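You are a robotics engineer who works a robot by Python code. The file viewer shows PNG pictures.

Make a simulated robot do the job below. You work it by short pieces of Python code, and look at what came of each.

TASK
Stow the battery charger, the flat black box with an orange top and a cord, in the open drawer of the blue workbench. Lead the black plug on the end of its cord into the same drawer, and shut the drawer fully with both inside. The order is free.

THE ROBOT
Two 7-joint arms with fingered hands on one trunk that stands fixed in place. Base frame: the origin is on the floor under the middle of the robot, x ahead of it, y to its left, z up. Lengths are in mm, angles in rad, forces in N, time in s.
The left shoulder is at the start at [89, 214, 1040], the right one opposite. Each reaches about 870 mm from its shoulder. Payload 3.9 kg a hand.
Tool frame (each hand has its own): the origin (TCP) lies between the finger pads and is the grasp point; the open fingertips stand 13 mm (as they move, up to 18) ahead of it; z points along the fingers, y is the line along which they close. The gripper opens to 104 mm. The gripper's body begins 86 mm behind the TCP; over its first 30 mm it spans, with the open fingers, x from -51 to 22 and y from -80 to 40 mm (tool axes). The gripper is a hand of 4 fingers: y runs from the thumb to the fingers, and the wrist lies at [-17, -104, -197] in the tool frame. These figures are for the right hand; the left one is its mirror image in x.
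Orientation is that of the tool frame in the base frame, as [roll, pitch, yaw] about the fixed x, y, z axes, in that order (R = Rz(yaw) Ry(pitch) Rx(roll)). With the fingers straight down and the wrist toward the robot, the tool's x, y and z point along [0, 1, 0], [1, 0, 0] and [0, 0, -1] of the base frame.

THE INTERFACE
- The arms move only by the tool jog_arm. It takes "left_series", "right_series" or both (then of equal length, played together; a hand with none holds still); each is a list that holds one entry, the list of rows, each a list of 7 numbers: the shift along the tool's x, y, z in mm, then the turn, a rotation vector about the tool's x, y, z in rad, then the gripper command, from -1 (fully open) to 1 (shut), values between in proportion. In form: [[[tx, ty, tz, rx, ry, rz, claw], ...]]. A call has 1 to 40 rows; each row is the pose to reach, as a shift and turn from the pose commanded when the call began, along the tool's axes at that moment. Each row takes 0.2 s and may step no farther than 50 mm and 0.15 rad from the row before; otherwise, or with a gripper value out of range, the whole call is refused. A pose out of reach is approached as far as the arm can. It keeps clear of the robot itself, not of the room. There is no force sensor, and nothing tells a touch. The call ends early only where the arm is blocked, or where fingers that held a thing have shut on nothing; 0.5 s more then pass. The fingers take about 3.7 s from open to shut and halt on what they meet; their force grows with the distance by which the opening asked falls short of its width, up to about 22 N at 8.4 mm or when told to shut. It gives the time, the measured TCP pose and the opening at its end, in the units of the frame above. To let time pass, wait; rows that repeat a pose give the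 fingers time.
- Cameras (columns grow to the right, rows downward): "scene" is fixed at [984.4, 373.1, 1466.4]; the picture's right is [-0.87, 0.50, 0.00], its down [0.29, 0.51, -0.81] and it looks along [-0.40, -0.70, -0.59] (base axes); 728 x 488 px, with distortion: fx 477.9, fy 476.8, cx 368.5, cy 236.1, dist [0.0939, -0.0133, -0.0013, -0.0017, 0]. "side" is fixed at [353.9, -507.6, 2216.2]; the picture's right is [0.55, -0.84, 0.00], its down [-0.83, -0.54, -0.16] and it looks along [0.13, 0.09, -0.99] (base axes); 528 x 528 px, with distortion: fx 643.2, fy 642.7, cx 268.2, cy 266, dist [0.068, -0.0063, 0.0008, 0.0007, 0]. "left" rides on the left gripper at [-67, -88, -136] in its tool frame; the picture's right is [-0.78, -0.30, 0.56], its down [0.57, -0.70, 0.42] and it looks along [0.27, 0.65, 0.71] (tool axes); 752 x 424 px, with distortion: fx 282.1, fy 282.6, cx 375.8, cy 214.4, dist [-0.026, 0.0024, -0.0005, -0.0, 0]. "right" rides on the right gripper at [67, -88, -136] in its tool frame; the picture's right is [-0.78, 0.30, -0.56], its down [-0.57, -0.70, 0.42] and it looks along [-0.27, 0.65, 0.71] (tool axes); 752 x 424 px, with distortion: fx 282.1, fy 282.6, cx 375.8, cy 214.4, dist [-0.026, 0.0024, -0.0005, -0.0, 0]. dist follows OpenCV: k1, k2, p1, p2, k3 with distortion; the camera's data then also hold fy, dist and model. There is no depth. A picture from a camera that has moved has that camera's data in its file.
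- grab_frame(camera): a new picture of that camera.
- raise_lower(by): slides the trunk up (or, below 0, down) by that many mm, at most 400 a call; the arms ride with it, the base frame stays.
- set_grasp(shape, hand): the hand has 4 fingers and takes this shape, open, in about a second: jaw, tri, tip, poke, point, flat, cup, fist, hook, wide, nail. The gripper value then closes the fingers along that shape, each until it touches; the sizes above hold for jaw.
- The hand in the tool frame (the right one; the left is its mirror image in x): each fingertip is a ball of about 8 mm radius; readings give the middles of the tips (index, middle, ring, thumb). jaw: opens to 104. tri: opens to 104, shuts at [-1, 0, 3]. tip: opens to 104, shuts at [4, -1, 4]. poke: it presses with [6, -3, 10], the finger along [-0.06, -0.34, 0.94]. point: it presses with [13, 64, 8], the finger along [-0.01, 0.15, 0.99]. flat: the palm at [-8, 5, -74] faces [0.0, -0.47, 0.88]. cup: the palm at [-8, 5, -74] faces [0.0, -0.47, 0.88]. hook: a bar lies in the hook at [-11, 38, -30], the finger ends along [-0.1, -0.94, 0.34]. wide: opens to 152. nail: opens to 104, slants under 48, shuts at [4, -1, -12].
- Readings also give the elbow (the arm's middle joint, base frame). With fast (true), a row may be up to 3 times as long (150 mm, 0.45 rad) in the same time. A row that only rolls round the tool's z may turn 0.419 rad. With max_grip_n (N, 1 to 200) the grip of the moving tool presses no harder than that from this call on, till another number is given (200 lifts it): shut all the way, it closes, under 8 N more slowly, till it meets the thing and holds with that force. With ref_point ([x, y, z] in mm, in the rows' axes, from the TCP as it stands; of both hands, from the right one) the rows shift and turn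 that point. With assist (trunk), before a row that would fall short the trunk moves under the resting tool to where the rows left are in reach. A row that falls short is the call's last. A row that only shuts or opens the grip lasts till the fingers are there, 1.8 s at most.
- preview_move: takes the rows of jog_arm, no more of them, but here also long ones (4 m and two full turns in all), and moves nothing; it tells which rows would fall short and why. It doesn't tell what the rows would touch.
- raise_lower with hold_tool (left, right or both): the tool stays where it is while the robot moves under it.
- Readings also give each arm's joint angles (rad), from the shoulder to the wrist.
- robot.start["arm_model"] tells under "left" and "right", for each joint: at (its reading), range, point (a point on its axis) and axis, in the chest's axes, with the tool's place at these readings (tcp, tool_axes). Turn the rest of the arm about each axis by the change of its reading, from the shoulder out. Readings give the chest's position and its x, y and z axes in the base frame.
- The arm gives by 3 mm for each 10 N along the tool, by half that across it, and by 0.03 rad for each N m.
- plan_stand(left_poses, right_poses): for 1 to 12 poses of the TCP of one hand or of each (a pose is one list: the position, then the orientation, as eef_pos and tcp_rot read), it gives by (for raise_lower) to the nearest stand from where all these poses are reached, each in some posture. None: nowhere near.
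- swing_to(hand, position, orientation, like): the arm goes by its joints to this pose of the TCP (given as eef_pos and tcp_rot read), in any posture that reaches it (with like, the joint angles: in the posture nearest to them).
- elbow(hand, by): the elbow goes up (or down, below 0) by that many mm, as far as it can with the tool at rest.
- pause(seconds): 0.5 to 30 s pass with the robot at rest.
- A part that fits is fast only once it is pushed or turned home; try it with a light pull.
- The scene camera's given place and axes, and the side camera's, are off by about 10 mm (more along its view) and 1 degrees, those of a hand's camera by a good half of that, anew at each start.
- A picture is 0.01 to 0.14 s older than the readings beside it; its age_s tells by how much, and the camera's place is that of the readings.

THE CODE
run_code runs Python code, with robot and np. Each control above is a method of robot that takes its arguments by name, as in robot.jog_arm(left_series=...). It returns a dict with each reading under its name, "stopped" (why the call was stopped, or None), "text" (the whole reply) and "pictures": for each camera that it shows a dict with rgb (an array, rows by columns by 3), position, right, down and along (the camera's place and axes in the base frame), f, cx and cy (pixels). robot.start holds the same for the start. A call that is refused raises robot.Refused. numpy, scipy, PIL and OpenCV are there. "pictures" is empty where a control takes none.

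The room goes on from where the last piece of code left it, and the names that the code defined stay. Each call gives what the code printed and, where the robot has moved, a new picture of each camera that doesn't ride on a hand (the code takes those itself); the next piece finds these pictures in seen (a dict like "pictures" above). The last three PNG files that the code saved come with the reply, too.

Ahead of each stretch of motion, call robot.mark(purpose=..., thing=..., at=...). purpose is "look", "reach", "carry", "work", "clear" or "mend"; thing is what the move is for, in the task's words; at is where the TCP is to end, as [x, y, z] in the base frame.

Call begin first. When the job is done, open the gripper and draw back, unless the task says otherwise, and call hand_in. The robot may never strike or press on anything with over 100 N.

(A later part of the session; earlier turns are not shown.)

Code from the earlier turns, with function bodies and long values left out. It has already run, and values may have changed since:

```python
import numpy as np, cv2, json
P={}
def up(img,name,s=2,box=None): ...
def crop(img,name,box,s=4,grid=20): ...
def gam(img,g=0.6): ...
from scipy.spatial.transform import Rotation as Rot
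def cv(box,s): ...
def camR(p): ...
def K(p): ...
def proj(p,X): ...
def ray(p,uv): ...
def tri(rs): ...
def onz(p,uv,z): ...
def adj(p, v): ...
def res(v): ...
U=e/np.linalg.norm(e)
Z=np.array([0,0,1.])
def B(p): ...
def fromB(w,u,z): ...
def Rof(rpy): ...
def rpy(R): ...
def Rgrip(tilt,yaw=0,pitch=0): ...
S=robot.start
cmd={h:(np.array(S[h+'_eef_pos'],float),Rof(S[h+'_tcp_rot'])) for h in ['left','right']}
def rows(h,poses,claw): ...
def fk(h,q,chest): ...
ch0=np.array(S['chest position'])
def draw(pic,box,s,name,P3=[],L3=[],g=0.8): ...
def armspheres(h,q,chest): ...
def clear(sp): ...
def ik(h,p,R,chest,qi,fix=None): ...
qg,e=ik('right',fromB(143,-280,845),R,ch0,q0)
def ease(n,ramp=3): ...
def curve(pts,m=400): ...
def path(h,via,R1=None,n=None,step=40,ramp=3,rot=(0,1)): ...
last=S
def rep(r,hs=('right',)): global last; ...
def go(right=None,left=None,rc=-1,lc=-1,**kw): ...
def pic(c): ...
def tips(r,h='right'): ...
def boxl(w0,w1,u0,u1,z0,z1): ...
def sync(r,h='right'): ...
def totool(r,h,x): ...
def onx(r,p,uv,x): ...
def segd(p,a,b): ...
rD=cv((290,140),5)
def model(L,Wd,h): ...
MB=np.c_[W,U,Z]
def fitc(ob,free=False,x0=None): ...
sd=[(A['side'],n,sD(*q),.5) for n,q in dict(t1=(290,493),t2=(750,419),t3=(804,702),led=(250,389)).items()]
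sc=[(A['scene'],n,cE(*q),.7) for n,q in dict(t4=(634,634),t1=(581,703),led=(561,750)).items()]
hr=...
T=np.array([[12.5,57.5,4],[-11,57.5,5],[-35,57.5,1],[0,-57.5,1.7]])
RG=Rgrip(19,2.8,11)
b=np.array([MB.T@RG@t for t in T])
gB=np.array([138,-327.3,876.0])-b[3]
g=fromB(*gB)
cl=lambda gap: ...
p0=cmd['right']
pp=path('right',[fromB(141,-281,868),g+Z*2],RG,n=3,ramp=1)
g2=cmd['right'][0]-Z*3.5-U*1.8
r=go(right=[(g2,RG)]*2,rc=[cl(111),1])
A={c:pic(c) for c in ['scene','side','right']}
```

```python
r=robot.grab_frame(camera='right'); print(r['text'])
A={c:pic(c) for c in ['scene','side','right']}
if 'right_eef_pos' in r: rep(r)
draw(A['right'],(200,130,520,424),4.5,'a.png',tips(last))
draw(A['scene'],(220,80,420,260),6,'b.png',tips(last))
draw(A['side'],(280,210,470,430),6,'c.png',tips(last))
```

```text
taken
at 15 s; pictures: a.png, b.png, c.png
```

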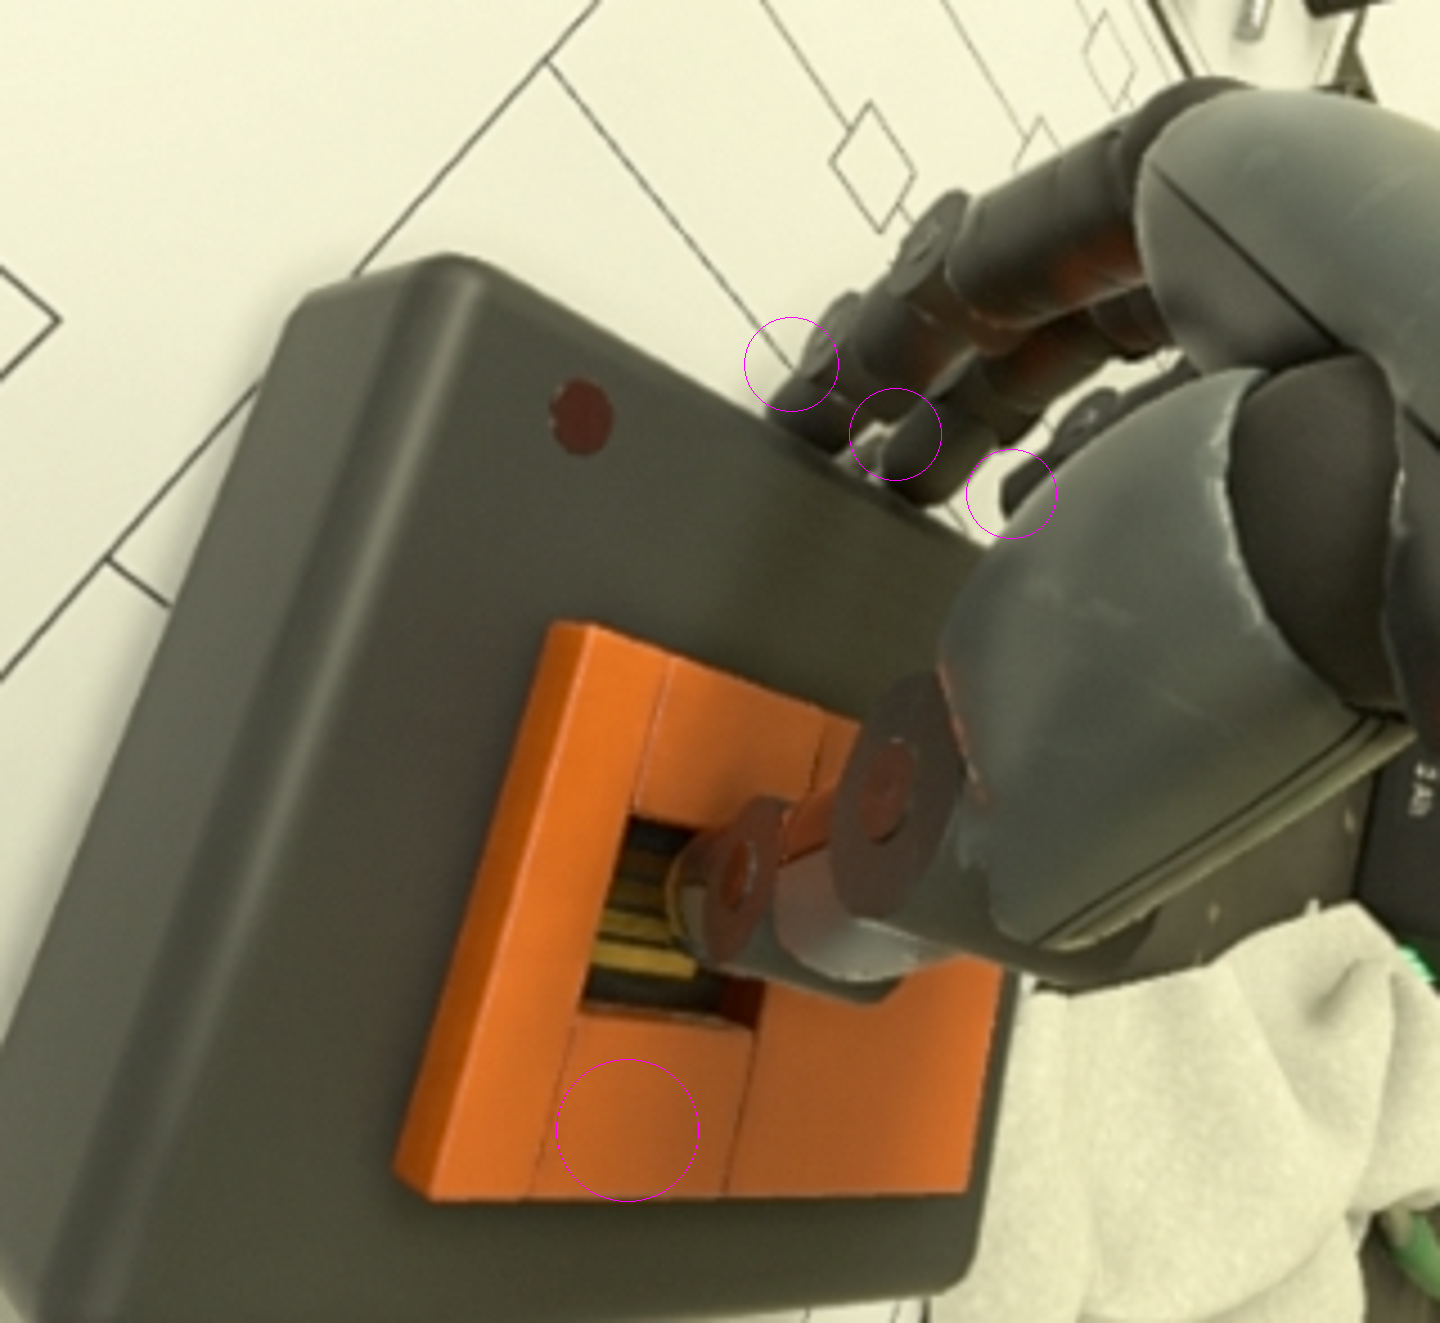

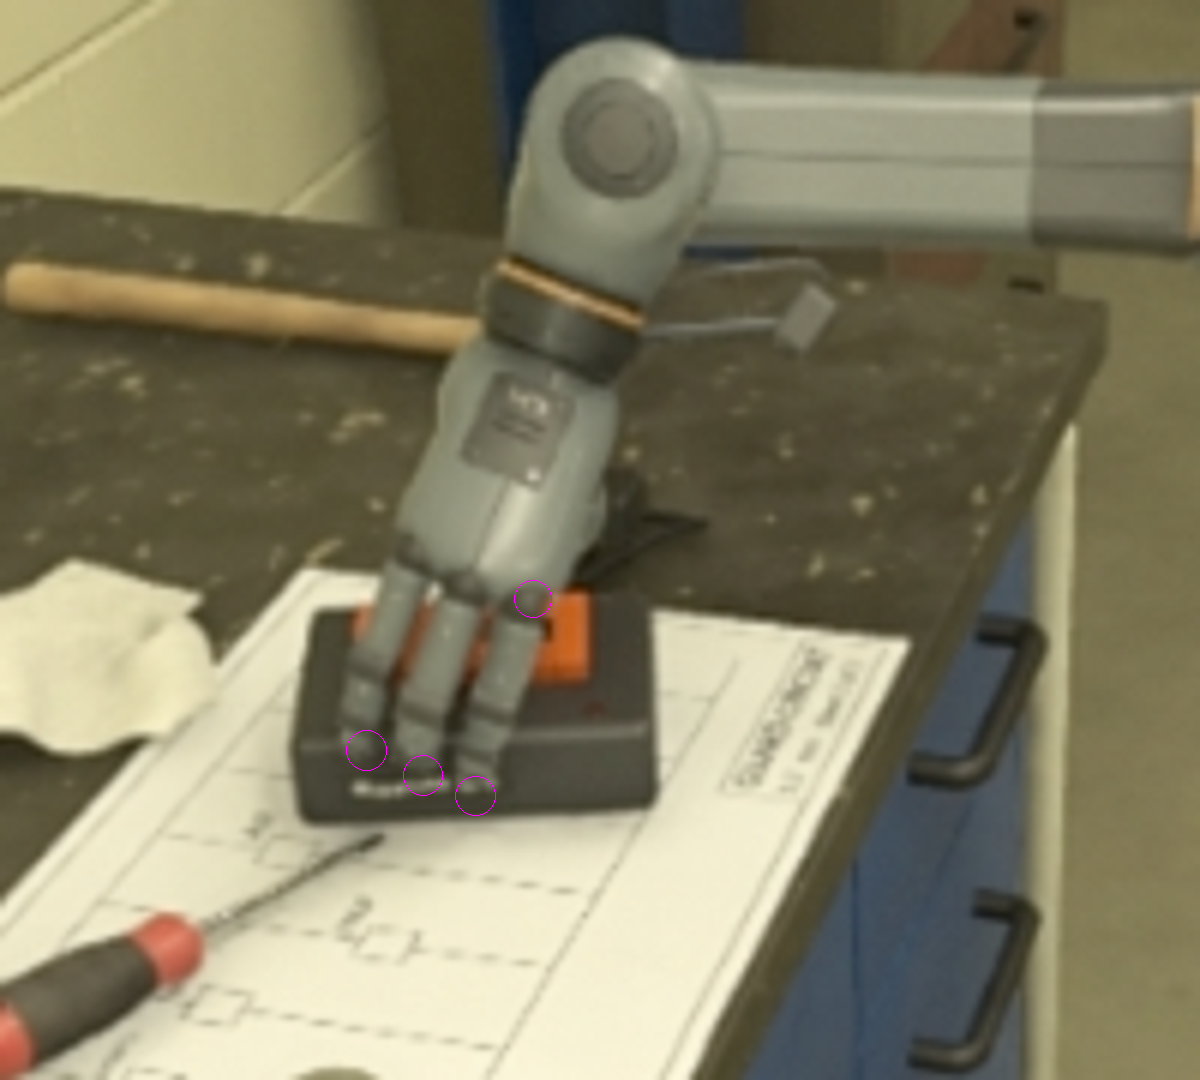

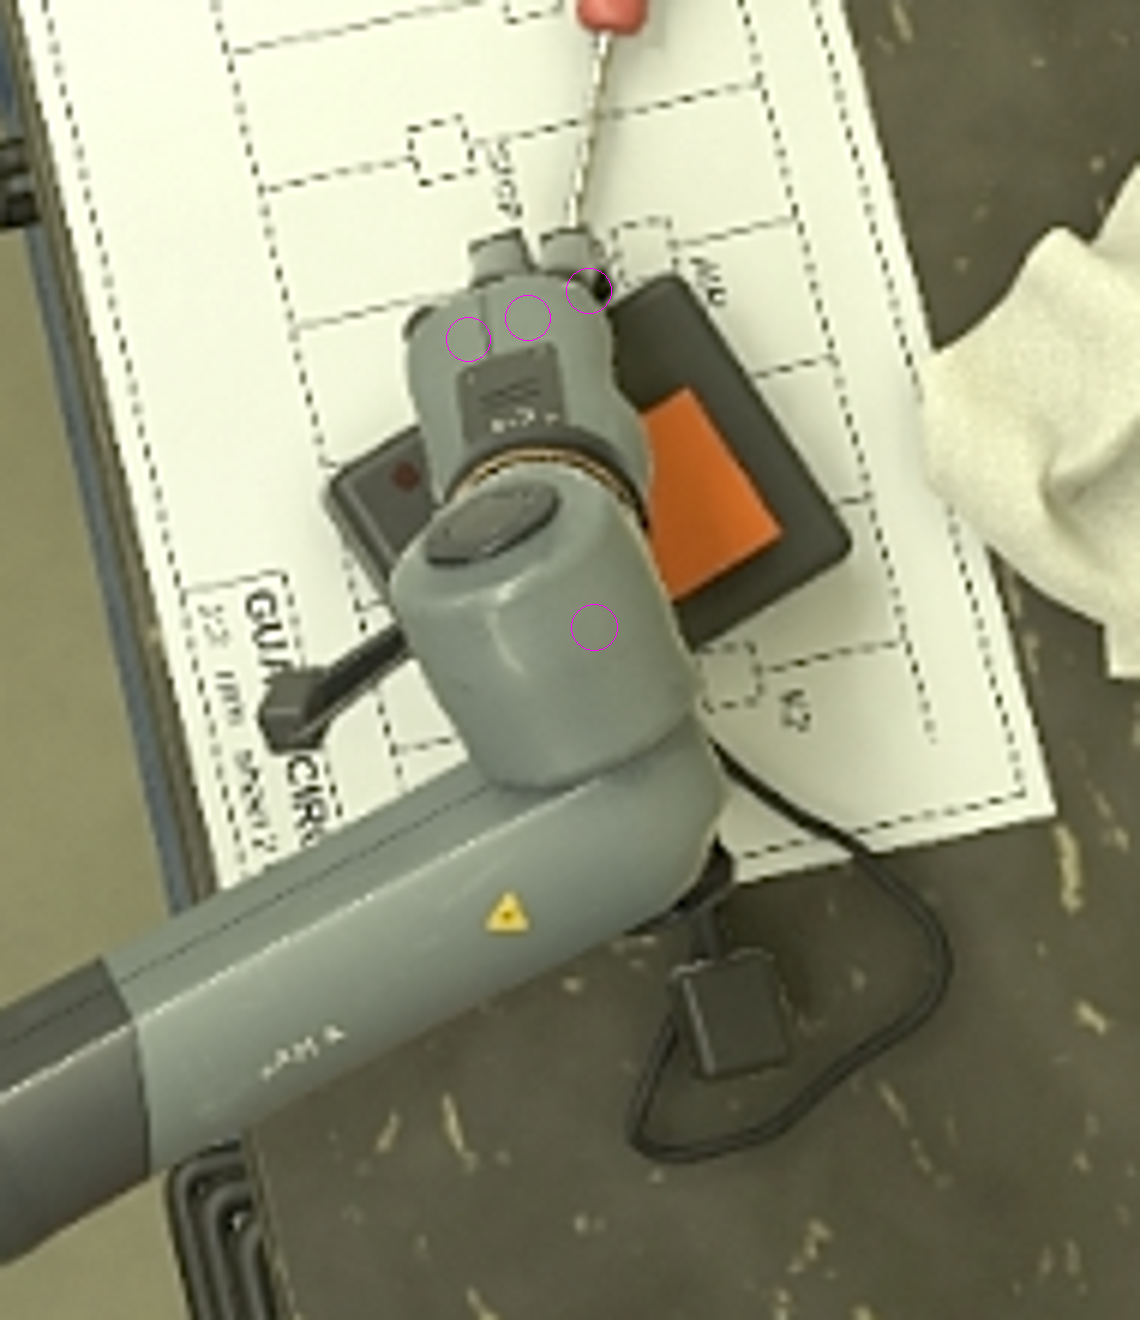

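```python
def now():
    r=robot.preview_move(right_series=[[[0,0,0,0,0,0,1]]]); return r
r=now(); print(r['text'], r.keys())
A={c:pic(c) for c in ['scene','side','right']}
raw=robot.grab_frame(camera='right')['pictures']['right']
# hand camera mount from the start
Rs=Rof(S['right_tcp_rot']); CT=Rs.T@(P['right']['position']-np.array(S['right_eef_pos'])); CR=Rs.T@camR(P['right']).T
def handpose():
    raw=robot.grab_frame(camera='right')['pictures']['right']; R=camR(raw).T@CR.T; return raw['position']-R@CT,R
p,R=handpose(); print(B(p),B(cmd['right'][0]),np.degrees(Rot.from_matrix(RG.T@R).as_rotvec()))
rE=cv((200,130),4.5)
hr=[(A['right'],n,rE(*q),1) for n,q in dict(t1=(594,623),t4=(433,1200),t3=(966,1191),b1=(553,622),b4=(393,1168),led=(581,417)).items()]
v=fitc(hr,True)
draw(A['right'],(200,130,520,424),4.5,'a.png')
```

```text
every row is in reach
right fingertips at the last pose, as now bent (base frame): [[636.0, -575.0, 860.0], [655.0, -583.0, 867.0], [676.0, -592.0, 875.0], [594.0, -633.0, 879.0]] dict_keys(['stopped', 'text', 'every row is in reach', 'right fingertips at the last pose, as now bent (base frame)', 'pictures'])
[ 137.95 -271.64  876.75] [ 138.25 -272.25  865.7 ] [ 0.15 -0.58 -0.38]
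orange top centre [ 160.28 -300.19  874.8 ] rot deg [-1.75  0.44 18.78] step 8.064082003991079 res 2.126497968679928
at 15 s; pictures: scene, side, a.png
```

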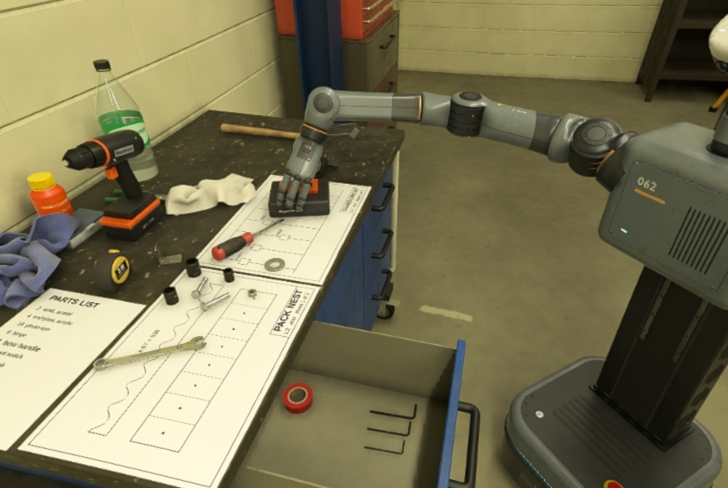

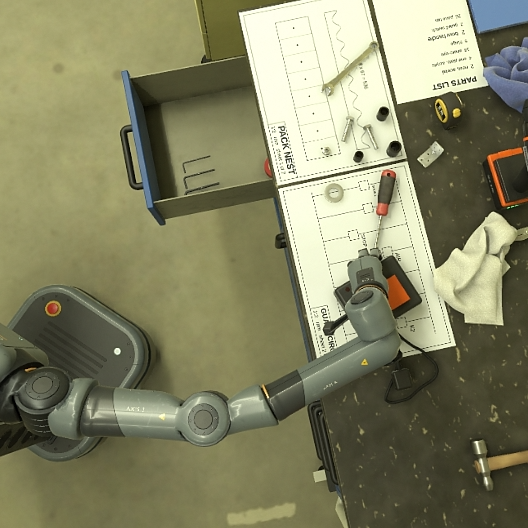

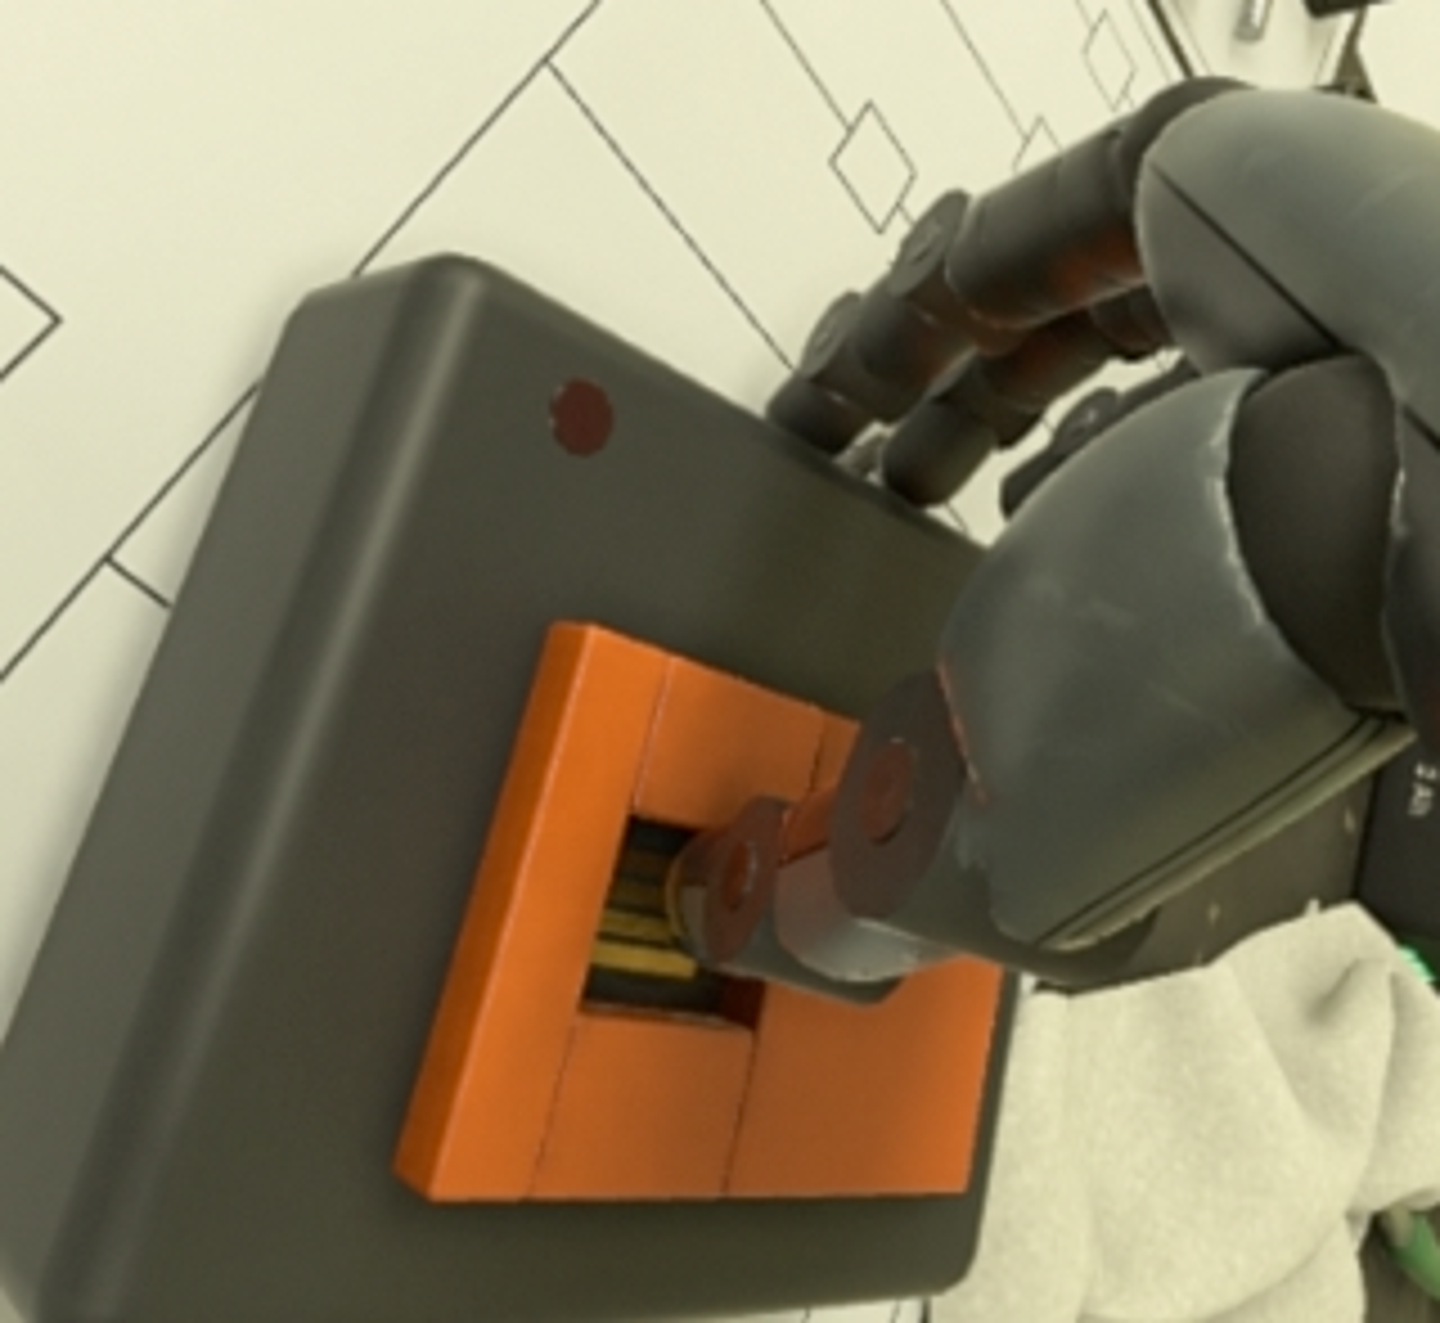

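```python
r=robot.pause(seconds=0.5); rep(r); print(r['text'])
A={c:pic(c) for c in ['scene','side','right']}
draw(A['right'],(200,130,520,424),4.5,'a.png',tips(r))
```

```text
t 15.8 stopped None chest [-0.3, 0.5, 1012.7]
right [ 614.9 -605.8  874.2] bench [ 138.08 -268.99  874.2 ] err [2.15 2.46 8.5 ] [ 0.09 -0.6  -0.56] gap 60.2 q [1.042, 1.433, -0.976, 0.691, -1.133, 1.218, 1.641] elbow [222.6, -476.9, 1038.8]
  tips [[10.5, 36.3, 3.5], [-11.1, 42.8, 3.3], [-34.0, 51.5, 1.7], [-4.3, -35.6, 2.8]] 
  bench [[130.0, -235.0, 861.0], [150.0, -227.0, 867.0], [171.0, -217.0, 874.0], [143.0, -304.0, 880.0]]
t: 15.8
left_eef_pos: [400.3, 379.6, 1120.3]
left_tcp_rot: [-3.14, 0.002, 1.571]
left_finger_gap: 103.9
left_shape: jaw
left_fingertips: [[-12.2, 58.5, 3.1], [12.0, 59.4, 3.8], [35.5, 60.0, -0.5], [0.3, -60.1, 0.6]]
left_joint angles: [1.477, 2.22, -0.902, 1.831, -1.115, 1.459, -3.004]
left_elbow: [14.0, 476.9, 1136.7]
right_eef_pos: [614.9, -605.8, 874.2]
right_tcp_rot: [-2.944, 0.34, 2.431]
right_finger_gap: 60.2
right_shape: wide
right_fingertips: [[10.5, 36.3, 3.5], [-11.1, 42.8, 3.3], [-34.0, 51.5, 1.7], [-4.3, -35.6, 2.8]]
right_joint angles: [1.042, 1.433, -0.976, 0.691, -1.133, 1.218, 1.641]
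right_elbow: [222.6, -476.9, 1038.8]
trunk travel left (down, up): [-465.0, 475.0]
chest position: [-0.3, 0.5, 1012.7]
chest axes: [[1.0, 0.0001, -0.0003], [-0.0001, 1.0, 0.0], [0.0003, 0.0, 1.0]]
at 16 s; pictures: scene, side, a.png
```

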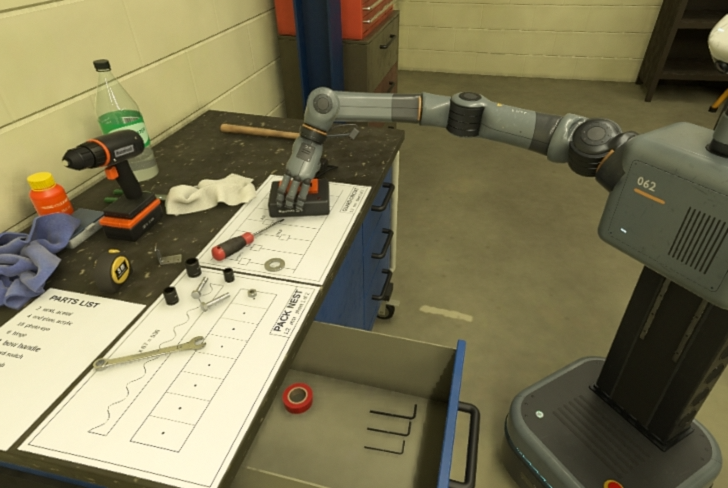

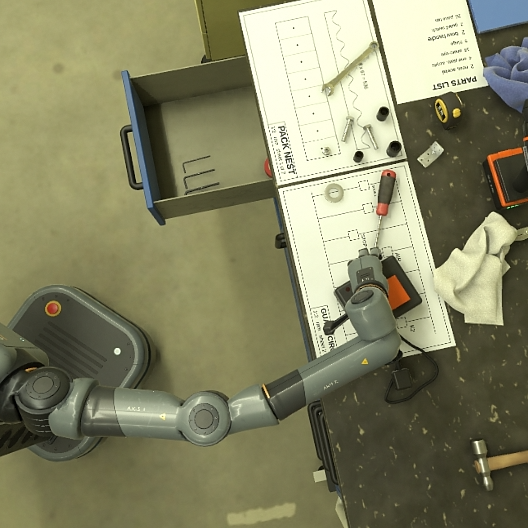

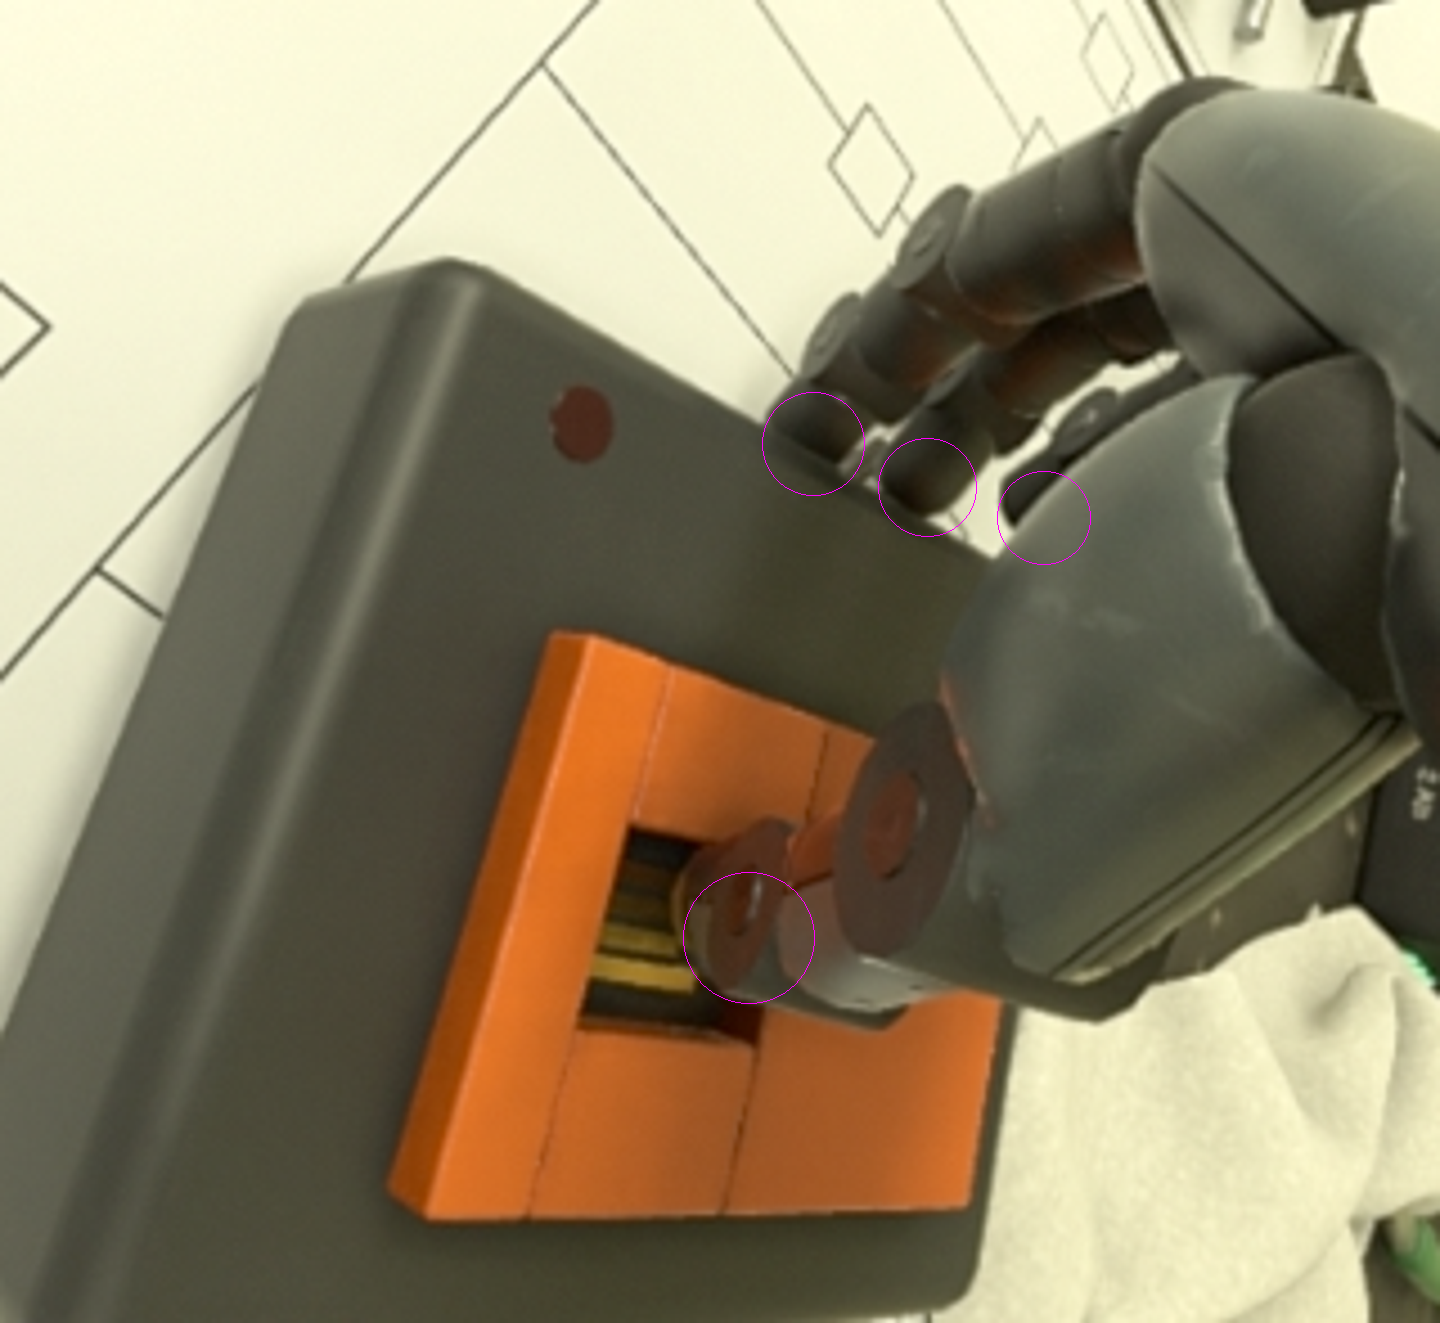

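```python
hr=[(A['right'],n,rE(*q),1) for n,q in dict(t1=(593,632),t4=(427,1219),t3=(968,1204),b1=(552,632),b4=(387,1188),led=(582,424)).items()]
v=fitc(hr,True)
Rc=Rot.from_rotvec(v[3:6]).as_matrix()
def onc(p,uv,z):
    o,d=ray(p,uv); o=Rc.T@(B(o)-v[:3]); d=Rc.T@MB.T@d; return o+d*(z-o[2])/d[2]
print('pocket',[onc(A['right'],rE(*q),0) for q in [(630,824),(577,1028),(758,1046),(812,850)]])
uv=proj(A['right'],tips(last)[3][0])[0]
for z in [0,1,2,3,4,5]: print(z,onc(A['right'],uv,z),onc(A['right'],rE(745,915),z))
print([Rc.T@(B(t[0])-v[:3]) for t in tips(last)])
crop(gam(A['right']['rgb'],0.5),'a.png',(315,290,425,380),12)
```

```text
orange top centre [ 159.28 -300.05  873.84] rot deg [-1.22  0.4  18.76] step 8.051715156528955 res 1.9801756788457965
pocket [array([-35.24,  10.86,   0.  ]), array([-35.63, -11.6 ,   0.  ]), array([ -5.01, -11.59,  -0.  ]), array([-2.13, 13.21,  0.  ])]
0 [-10.85   0.86  -0.  ] [-12.48   3.48   0.  ]
1 [-11.93   0.92   1.  ] [-13.54   3.52   1.  ]
2 [-13.     0.99   2.  ] [-14.6    3.56   2.  ]
3 [-14.08   1.05   3.  ] [-15.67   3.6    3.  ]
4 [-15.15   1.11   4.  ] [-16.73   3.65   4.  ]
5 [-16.23   1.18   5.  ] [-17.79   3.69   5.  ]
[array([ -6.92,  71.83, -11.75]), array([14.7 , 72.44, -5.33]), array([37.82, 75.13,  2.47]), array([-16.92,   1.22,   5.64])]
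at 16 s; pictures: a.png
```

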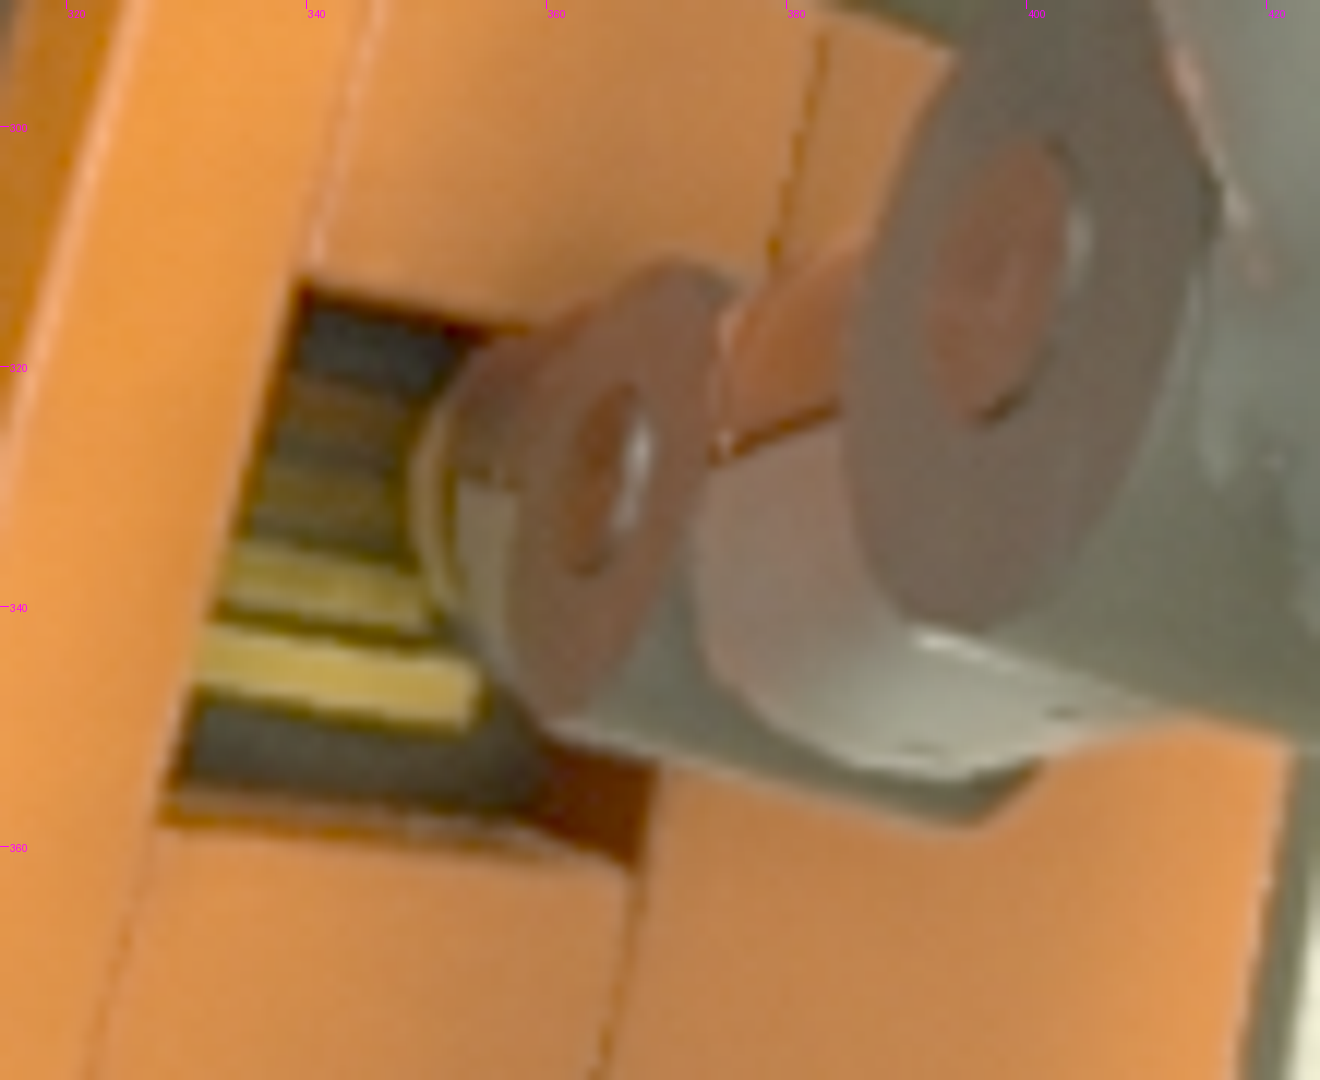

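```python
cmd['right']=(cmd['right'][0]+np.array([1.2,.77,.7]),cmd['right'][1]@Rot.from_rotvec(np.radians([-.54,.14,-.38])).as_matrix())
RG=Rgrip(18,22,16.5); th=np.array([0,-38,3.]); thB=np.array([142.0,-304.8,879.3])
g=fromB(*thB)-RG@th
T=np.array([[10.5,38,4],[-11,38,4.5],[-33.5,38,1],th]); print([ (Rc.T@(B(g+RG@t)-v[:3])).round(1) for t in T])
pp=path('right',[g],RG,n=3,ramp=1)
pp=[(p+Z*dz,R) for (p,R),dz in zip(pp,[4,2.2,0])]
t=robot.preview_move(right_series=[rows('right',pp,0)])['text']; print(t)
assert 'every row' in t
robot.mark(purpose='mend',thing='battery charger',at=[float(x) for x in g])
r=go(right=pp,rc=cl(68))
A={c:pic(c) for c in ['right','scene','side']}
draw(A['right'],(200,130,520,424),4.5,'a.png',tips(r))
draw(A['scene'],(220,80,420,260),6,'b.png',tips(r))
```

```text
[array([-24.8,  73.7, -18. ]), array([ -4.3,  74.6, -11.6]), array([15.9, 76.6, -1.2]), array([-17.9,   1. ,   5.3])]
every row is in reach
right fingertips at the last pose, as now bent (base frame): [[619.0, -566.0, 863.0], [640.0, -568.0, 868.0], [664.0, -568.0, 875.0], [599.0, -631.0, 889.0]]
t 17.0 stopped None chest [-0.7, 0.7, 1012.8]
right [ 609.3 -598.9  880.7] bench [ 129.25 -267.95  880.7 ] err [0.2  1.71 8.93] [ 0.87 -0.51  0.26] gap 69.2 q [1.133, 1.37, -1.007, 0.581, -1.178, 1.393, 1.346] elbow [242.3, -465.9, 1047.1]
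  tips [[10.8, 41.1, 3.9], [-11.1, 42.8, 3.3], [-34.0, 54.2, -0.4], [-1.0, -42.6, 3.4]] 
  bench [[110.0, -235.0, 862.0], [129.0, -225.0, 869.0], [144.0, -206.0, 877.0], [143.0, -307.0, 890.0]]
at 17 s; pictures: scene, side, a.png, b.png
```

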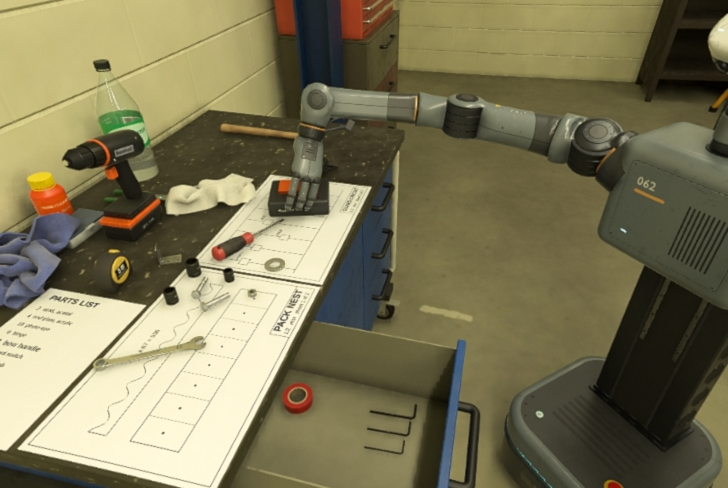

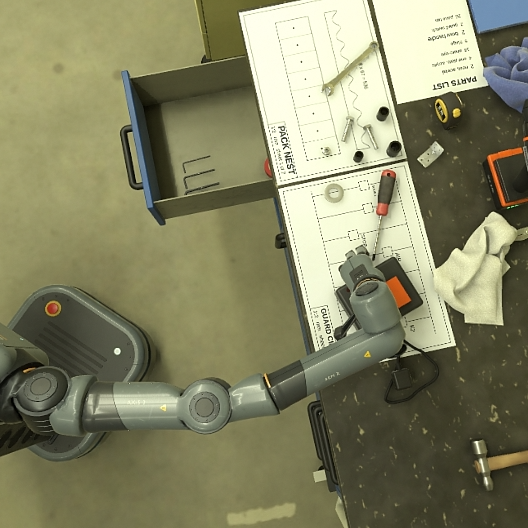

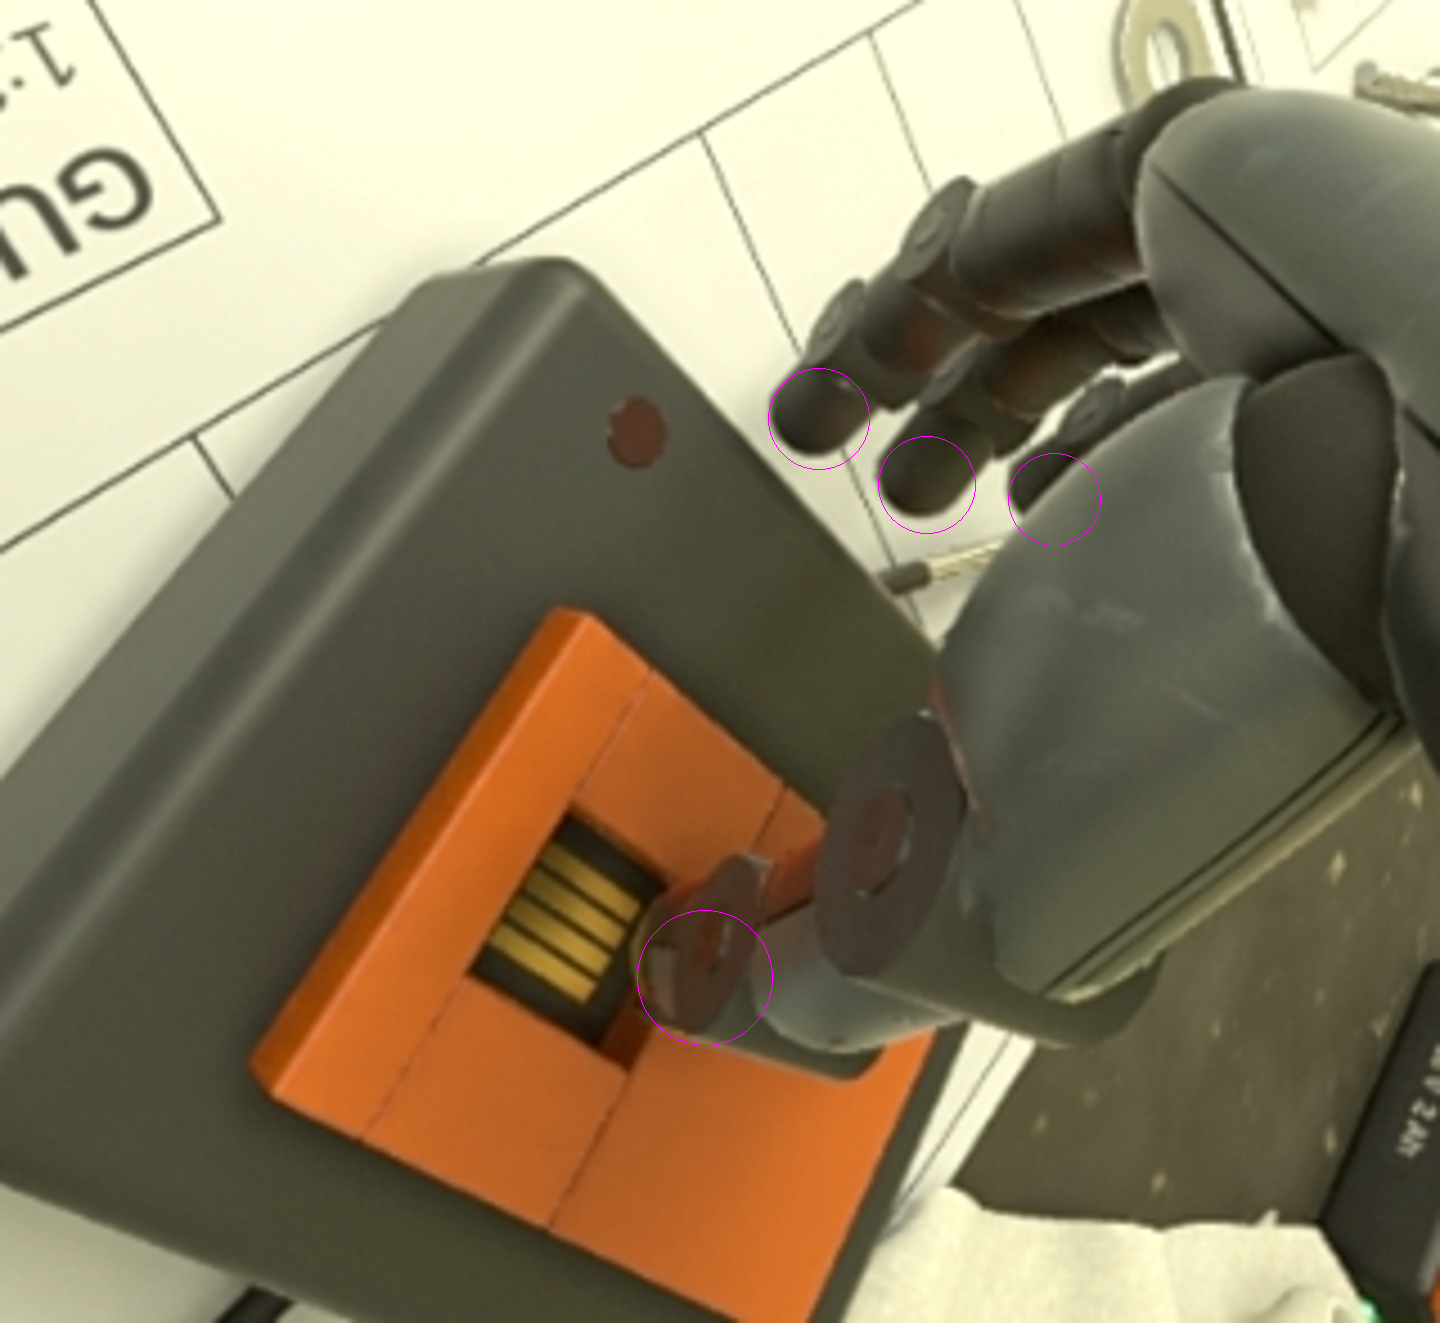

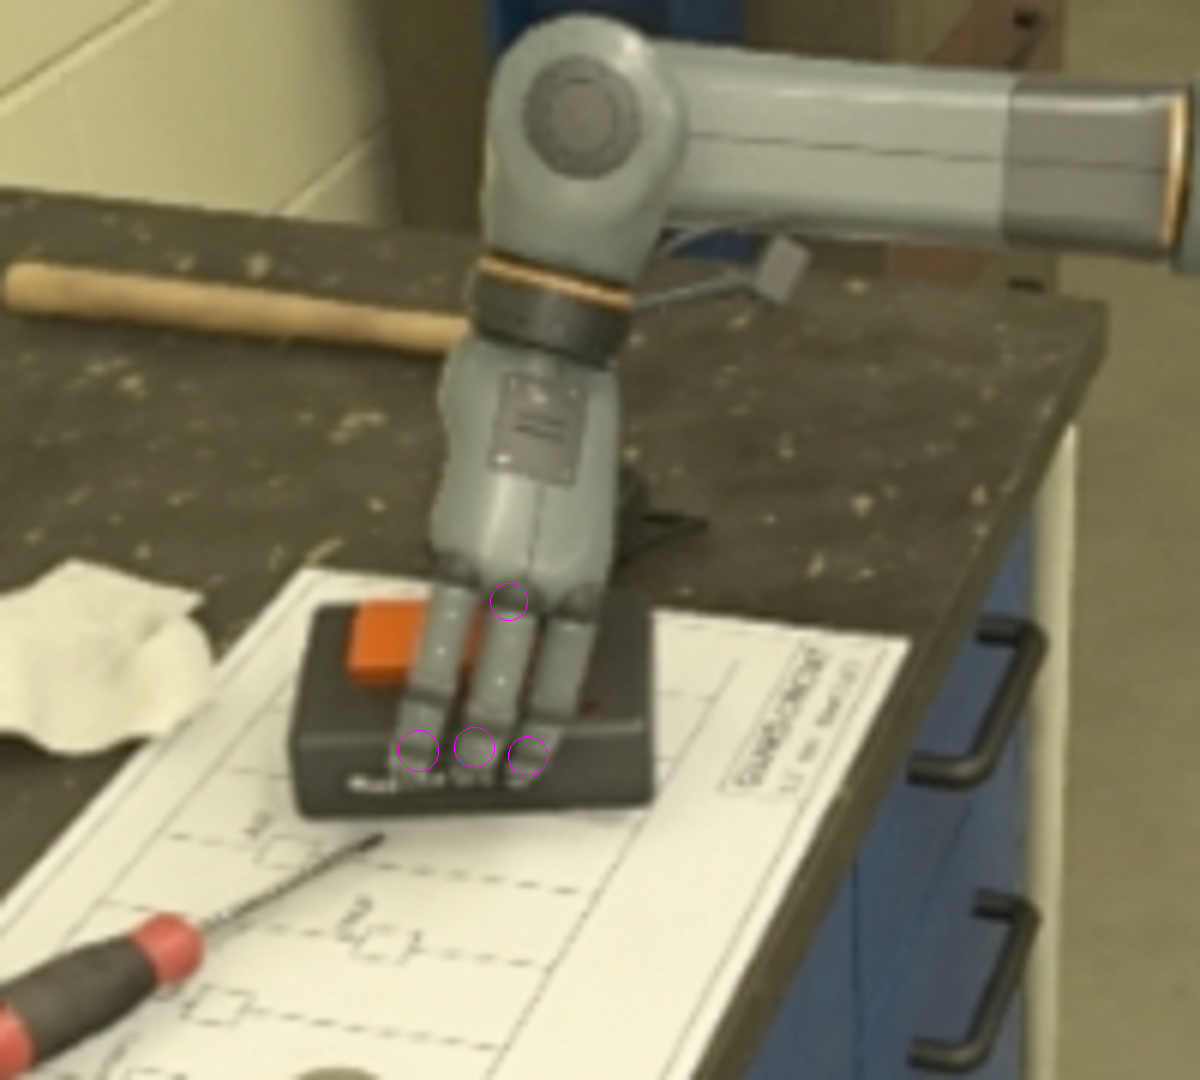

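```python
sync(last)
hr=[(A['right'],n,rE(*q),1) for n,q in dict(t1=(589,611),t4=(271,1098),b1=(556,606),b4=(249,1065),led=(637,432)).items()]
def model(L,Wd,h): return dict(t1=[-L/2,Wd/2,0],t2=[L/2,Wd/2,0],t3=[L/2,-Wd/2,0],t4=[-L/2,-Wd/2,0],b1=[-L/2,Wd/2,-h],b4=[-L/2,-Wd/2,-h],b3=[L/2,-Wd/2,-h],b2=[L/2,Wd/2,-h],led=[-51.3,56,-h+.7],p1=[-35.4,11.2,0],p4=[-35.4,-11.4,0],p3=[-5.2,-11.4,0],p2=[-5.2,11.2,0],s3=[-5.2,-Wd/2,0])
hr+=[(A['right'],n,rE(*q),1) for n,q in dict(p1=(574,802),p4=(469,974),p3=(629,1074),s3=(550,1228)).items()]
v=fitc(hr,True,x0=[160,-300,875]); Rc=Rot.from_rotvec(v[3:6]).as_matrix()
tc=[Rc.T@(B(t[0])-v[:3]) for t in tips(last)]; print(tc)
d=MB@Rc@(np.array([-16.5,-0.7,2.0])-tc[3]); print('move',MB.T@d, 'thumb z',tips(last)[3][0][2]+d[2])
assert np.linalg.norm(d)<18
g=cmd['right'][0]+d; RG=cmd['right'][1]
robot.mark(purpose='reach',thing='battery charger',at=[float(x) for x in g])
r=go(right=[(g+Z*6,RG),(g,RG)],rc=cl(68))
A={c:pic(c) for c in ['right','scene','side']}
draw(A['right'],(200,130,520,424),4.5,'a.png',tips(r))
```

```text
orange top centre [ 159.28 -303.89  873.9 ] rot deg [-1.3   0.65 18.31] step 8.019043164521472 res 1.6585790625842378
[array([-24.59,  81.46, -10.47]), array([-4.11, 84.41, -3.07]), array([16.65, 97.57,  4.93]), array([-16.9 ,   1.5 ,  15.86])]
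move [  0.97  -2.3  -13.82] thumb z 876.1593797745467
t 17.9 stopped None chest [-0.3, 0.8, 1013.2]
right [ 609.9 -600.3  869. ] bench [ 130.66 -268.53  869.  ] err [1.51 0.92 2.12] [ 0.14 -0.09 -0.09] gap 68.9 q [1.1, 1.368, -1.002, 0.588, -1.166, 1.37, 1.337] elbow [235.8, -468.7, 1040.9]
  tips [[10.8, 41.1, 3.9], [-10.7, 42.4, 4.5], [-33.2, 42.7, 1.0], [-0.9, -43.2, 3.1]] 
  bench [[112.0, -235.0, 850.0], [130.0, -226.0, 856.0], [149.0, -218.0, 867.0], [144.0, -308.0, 879.0]]
at 18 s; pictures: scene, side, a.png
```

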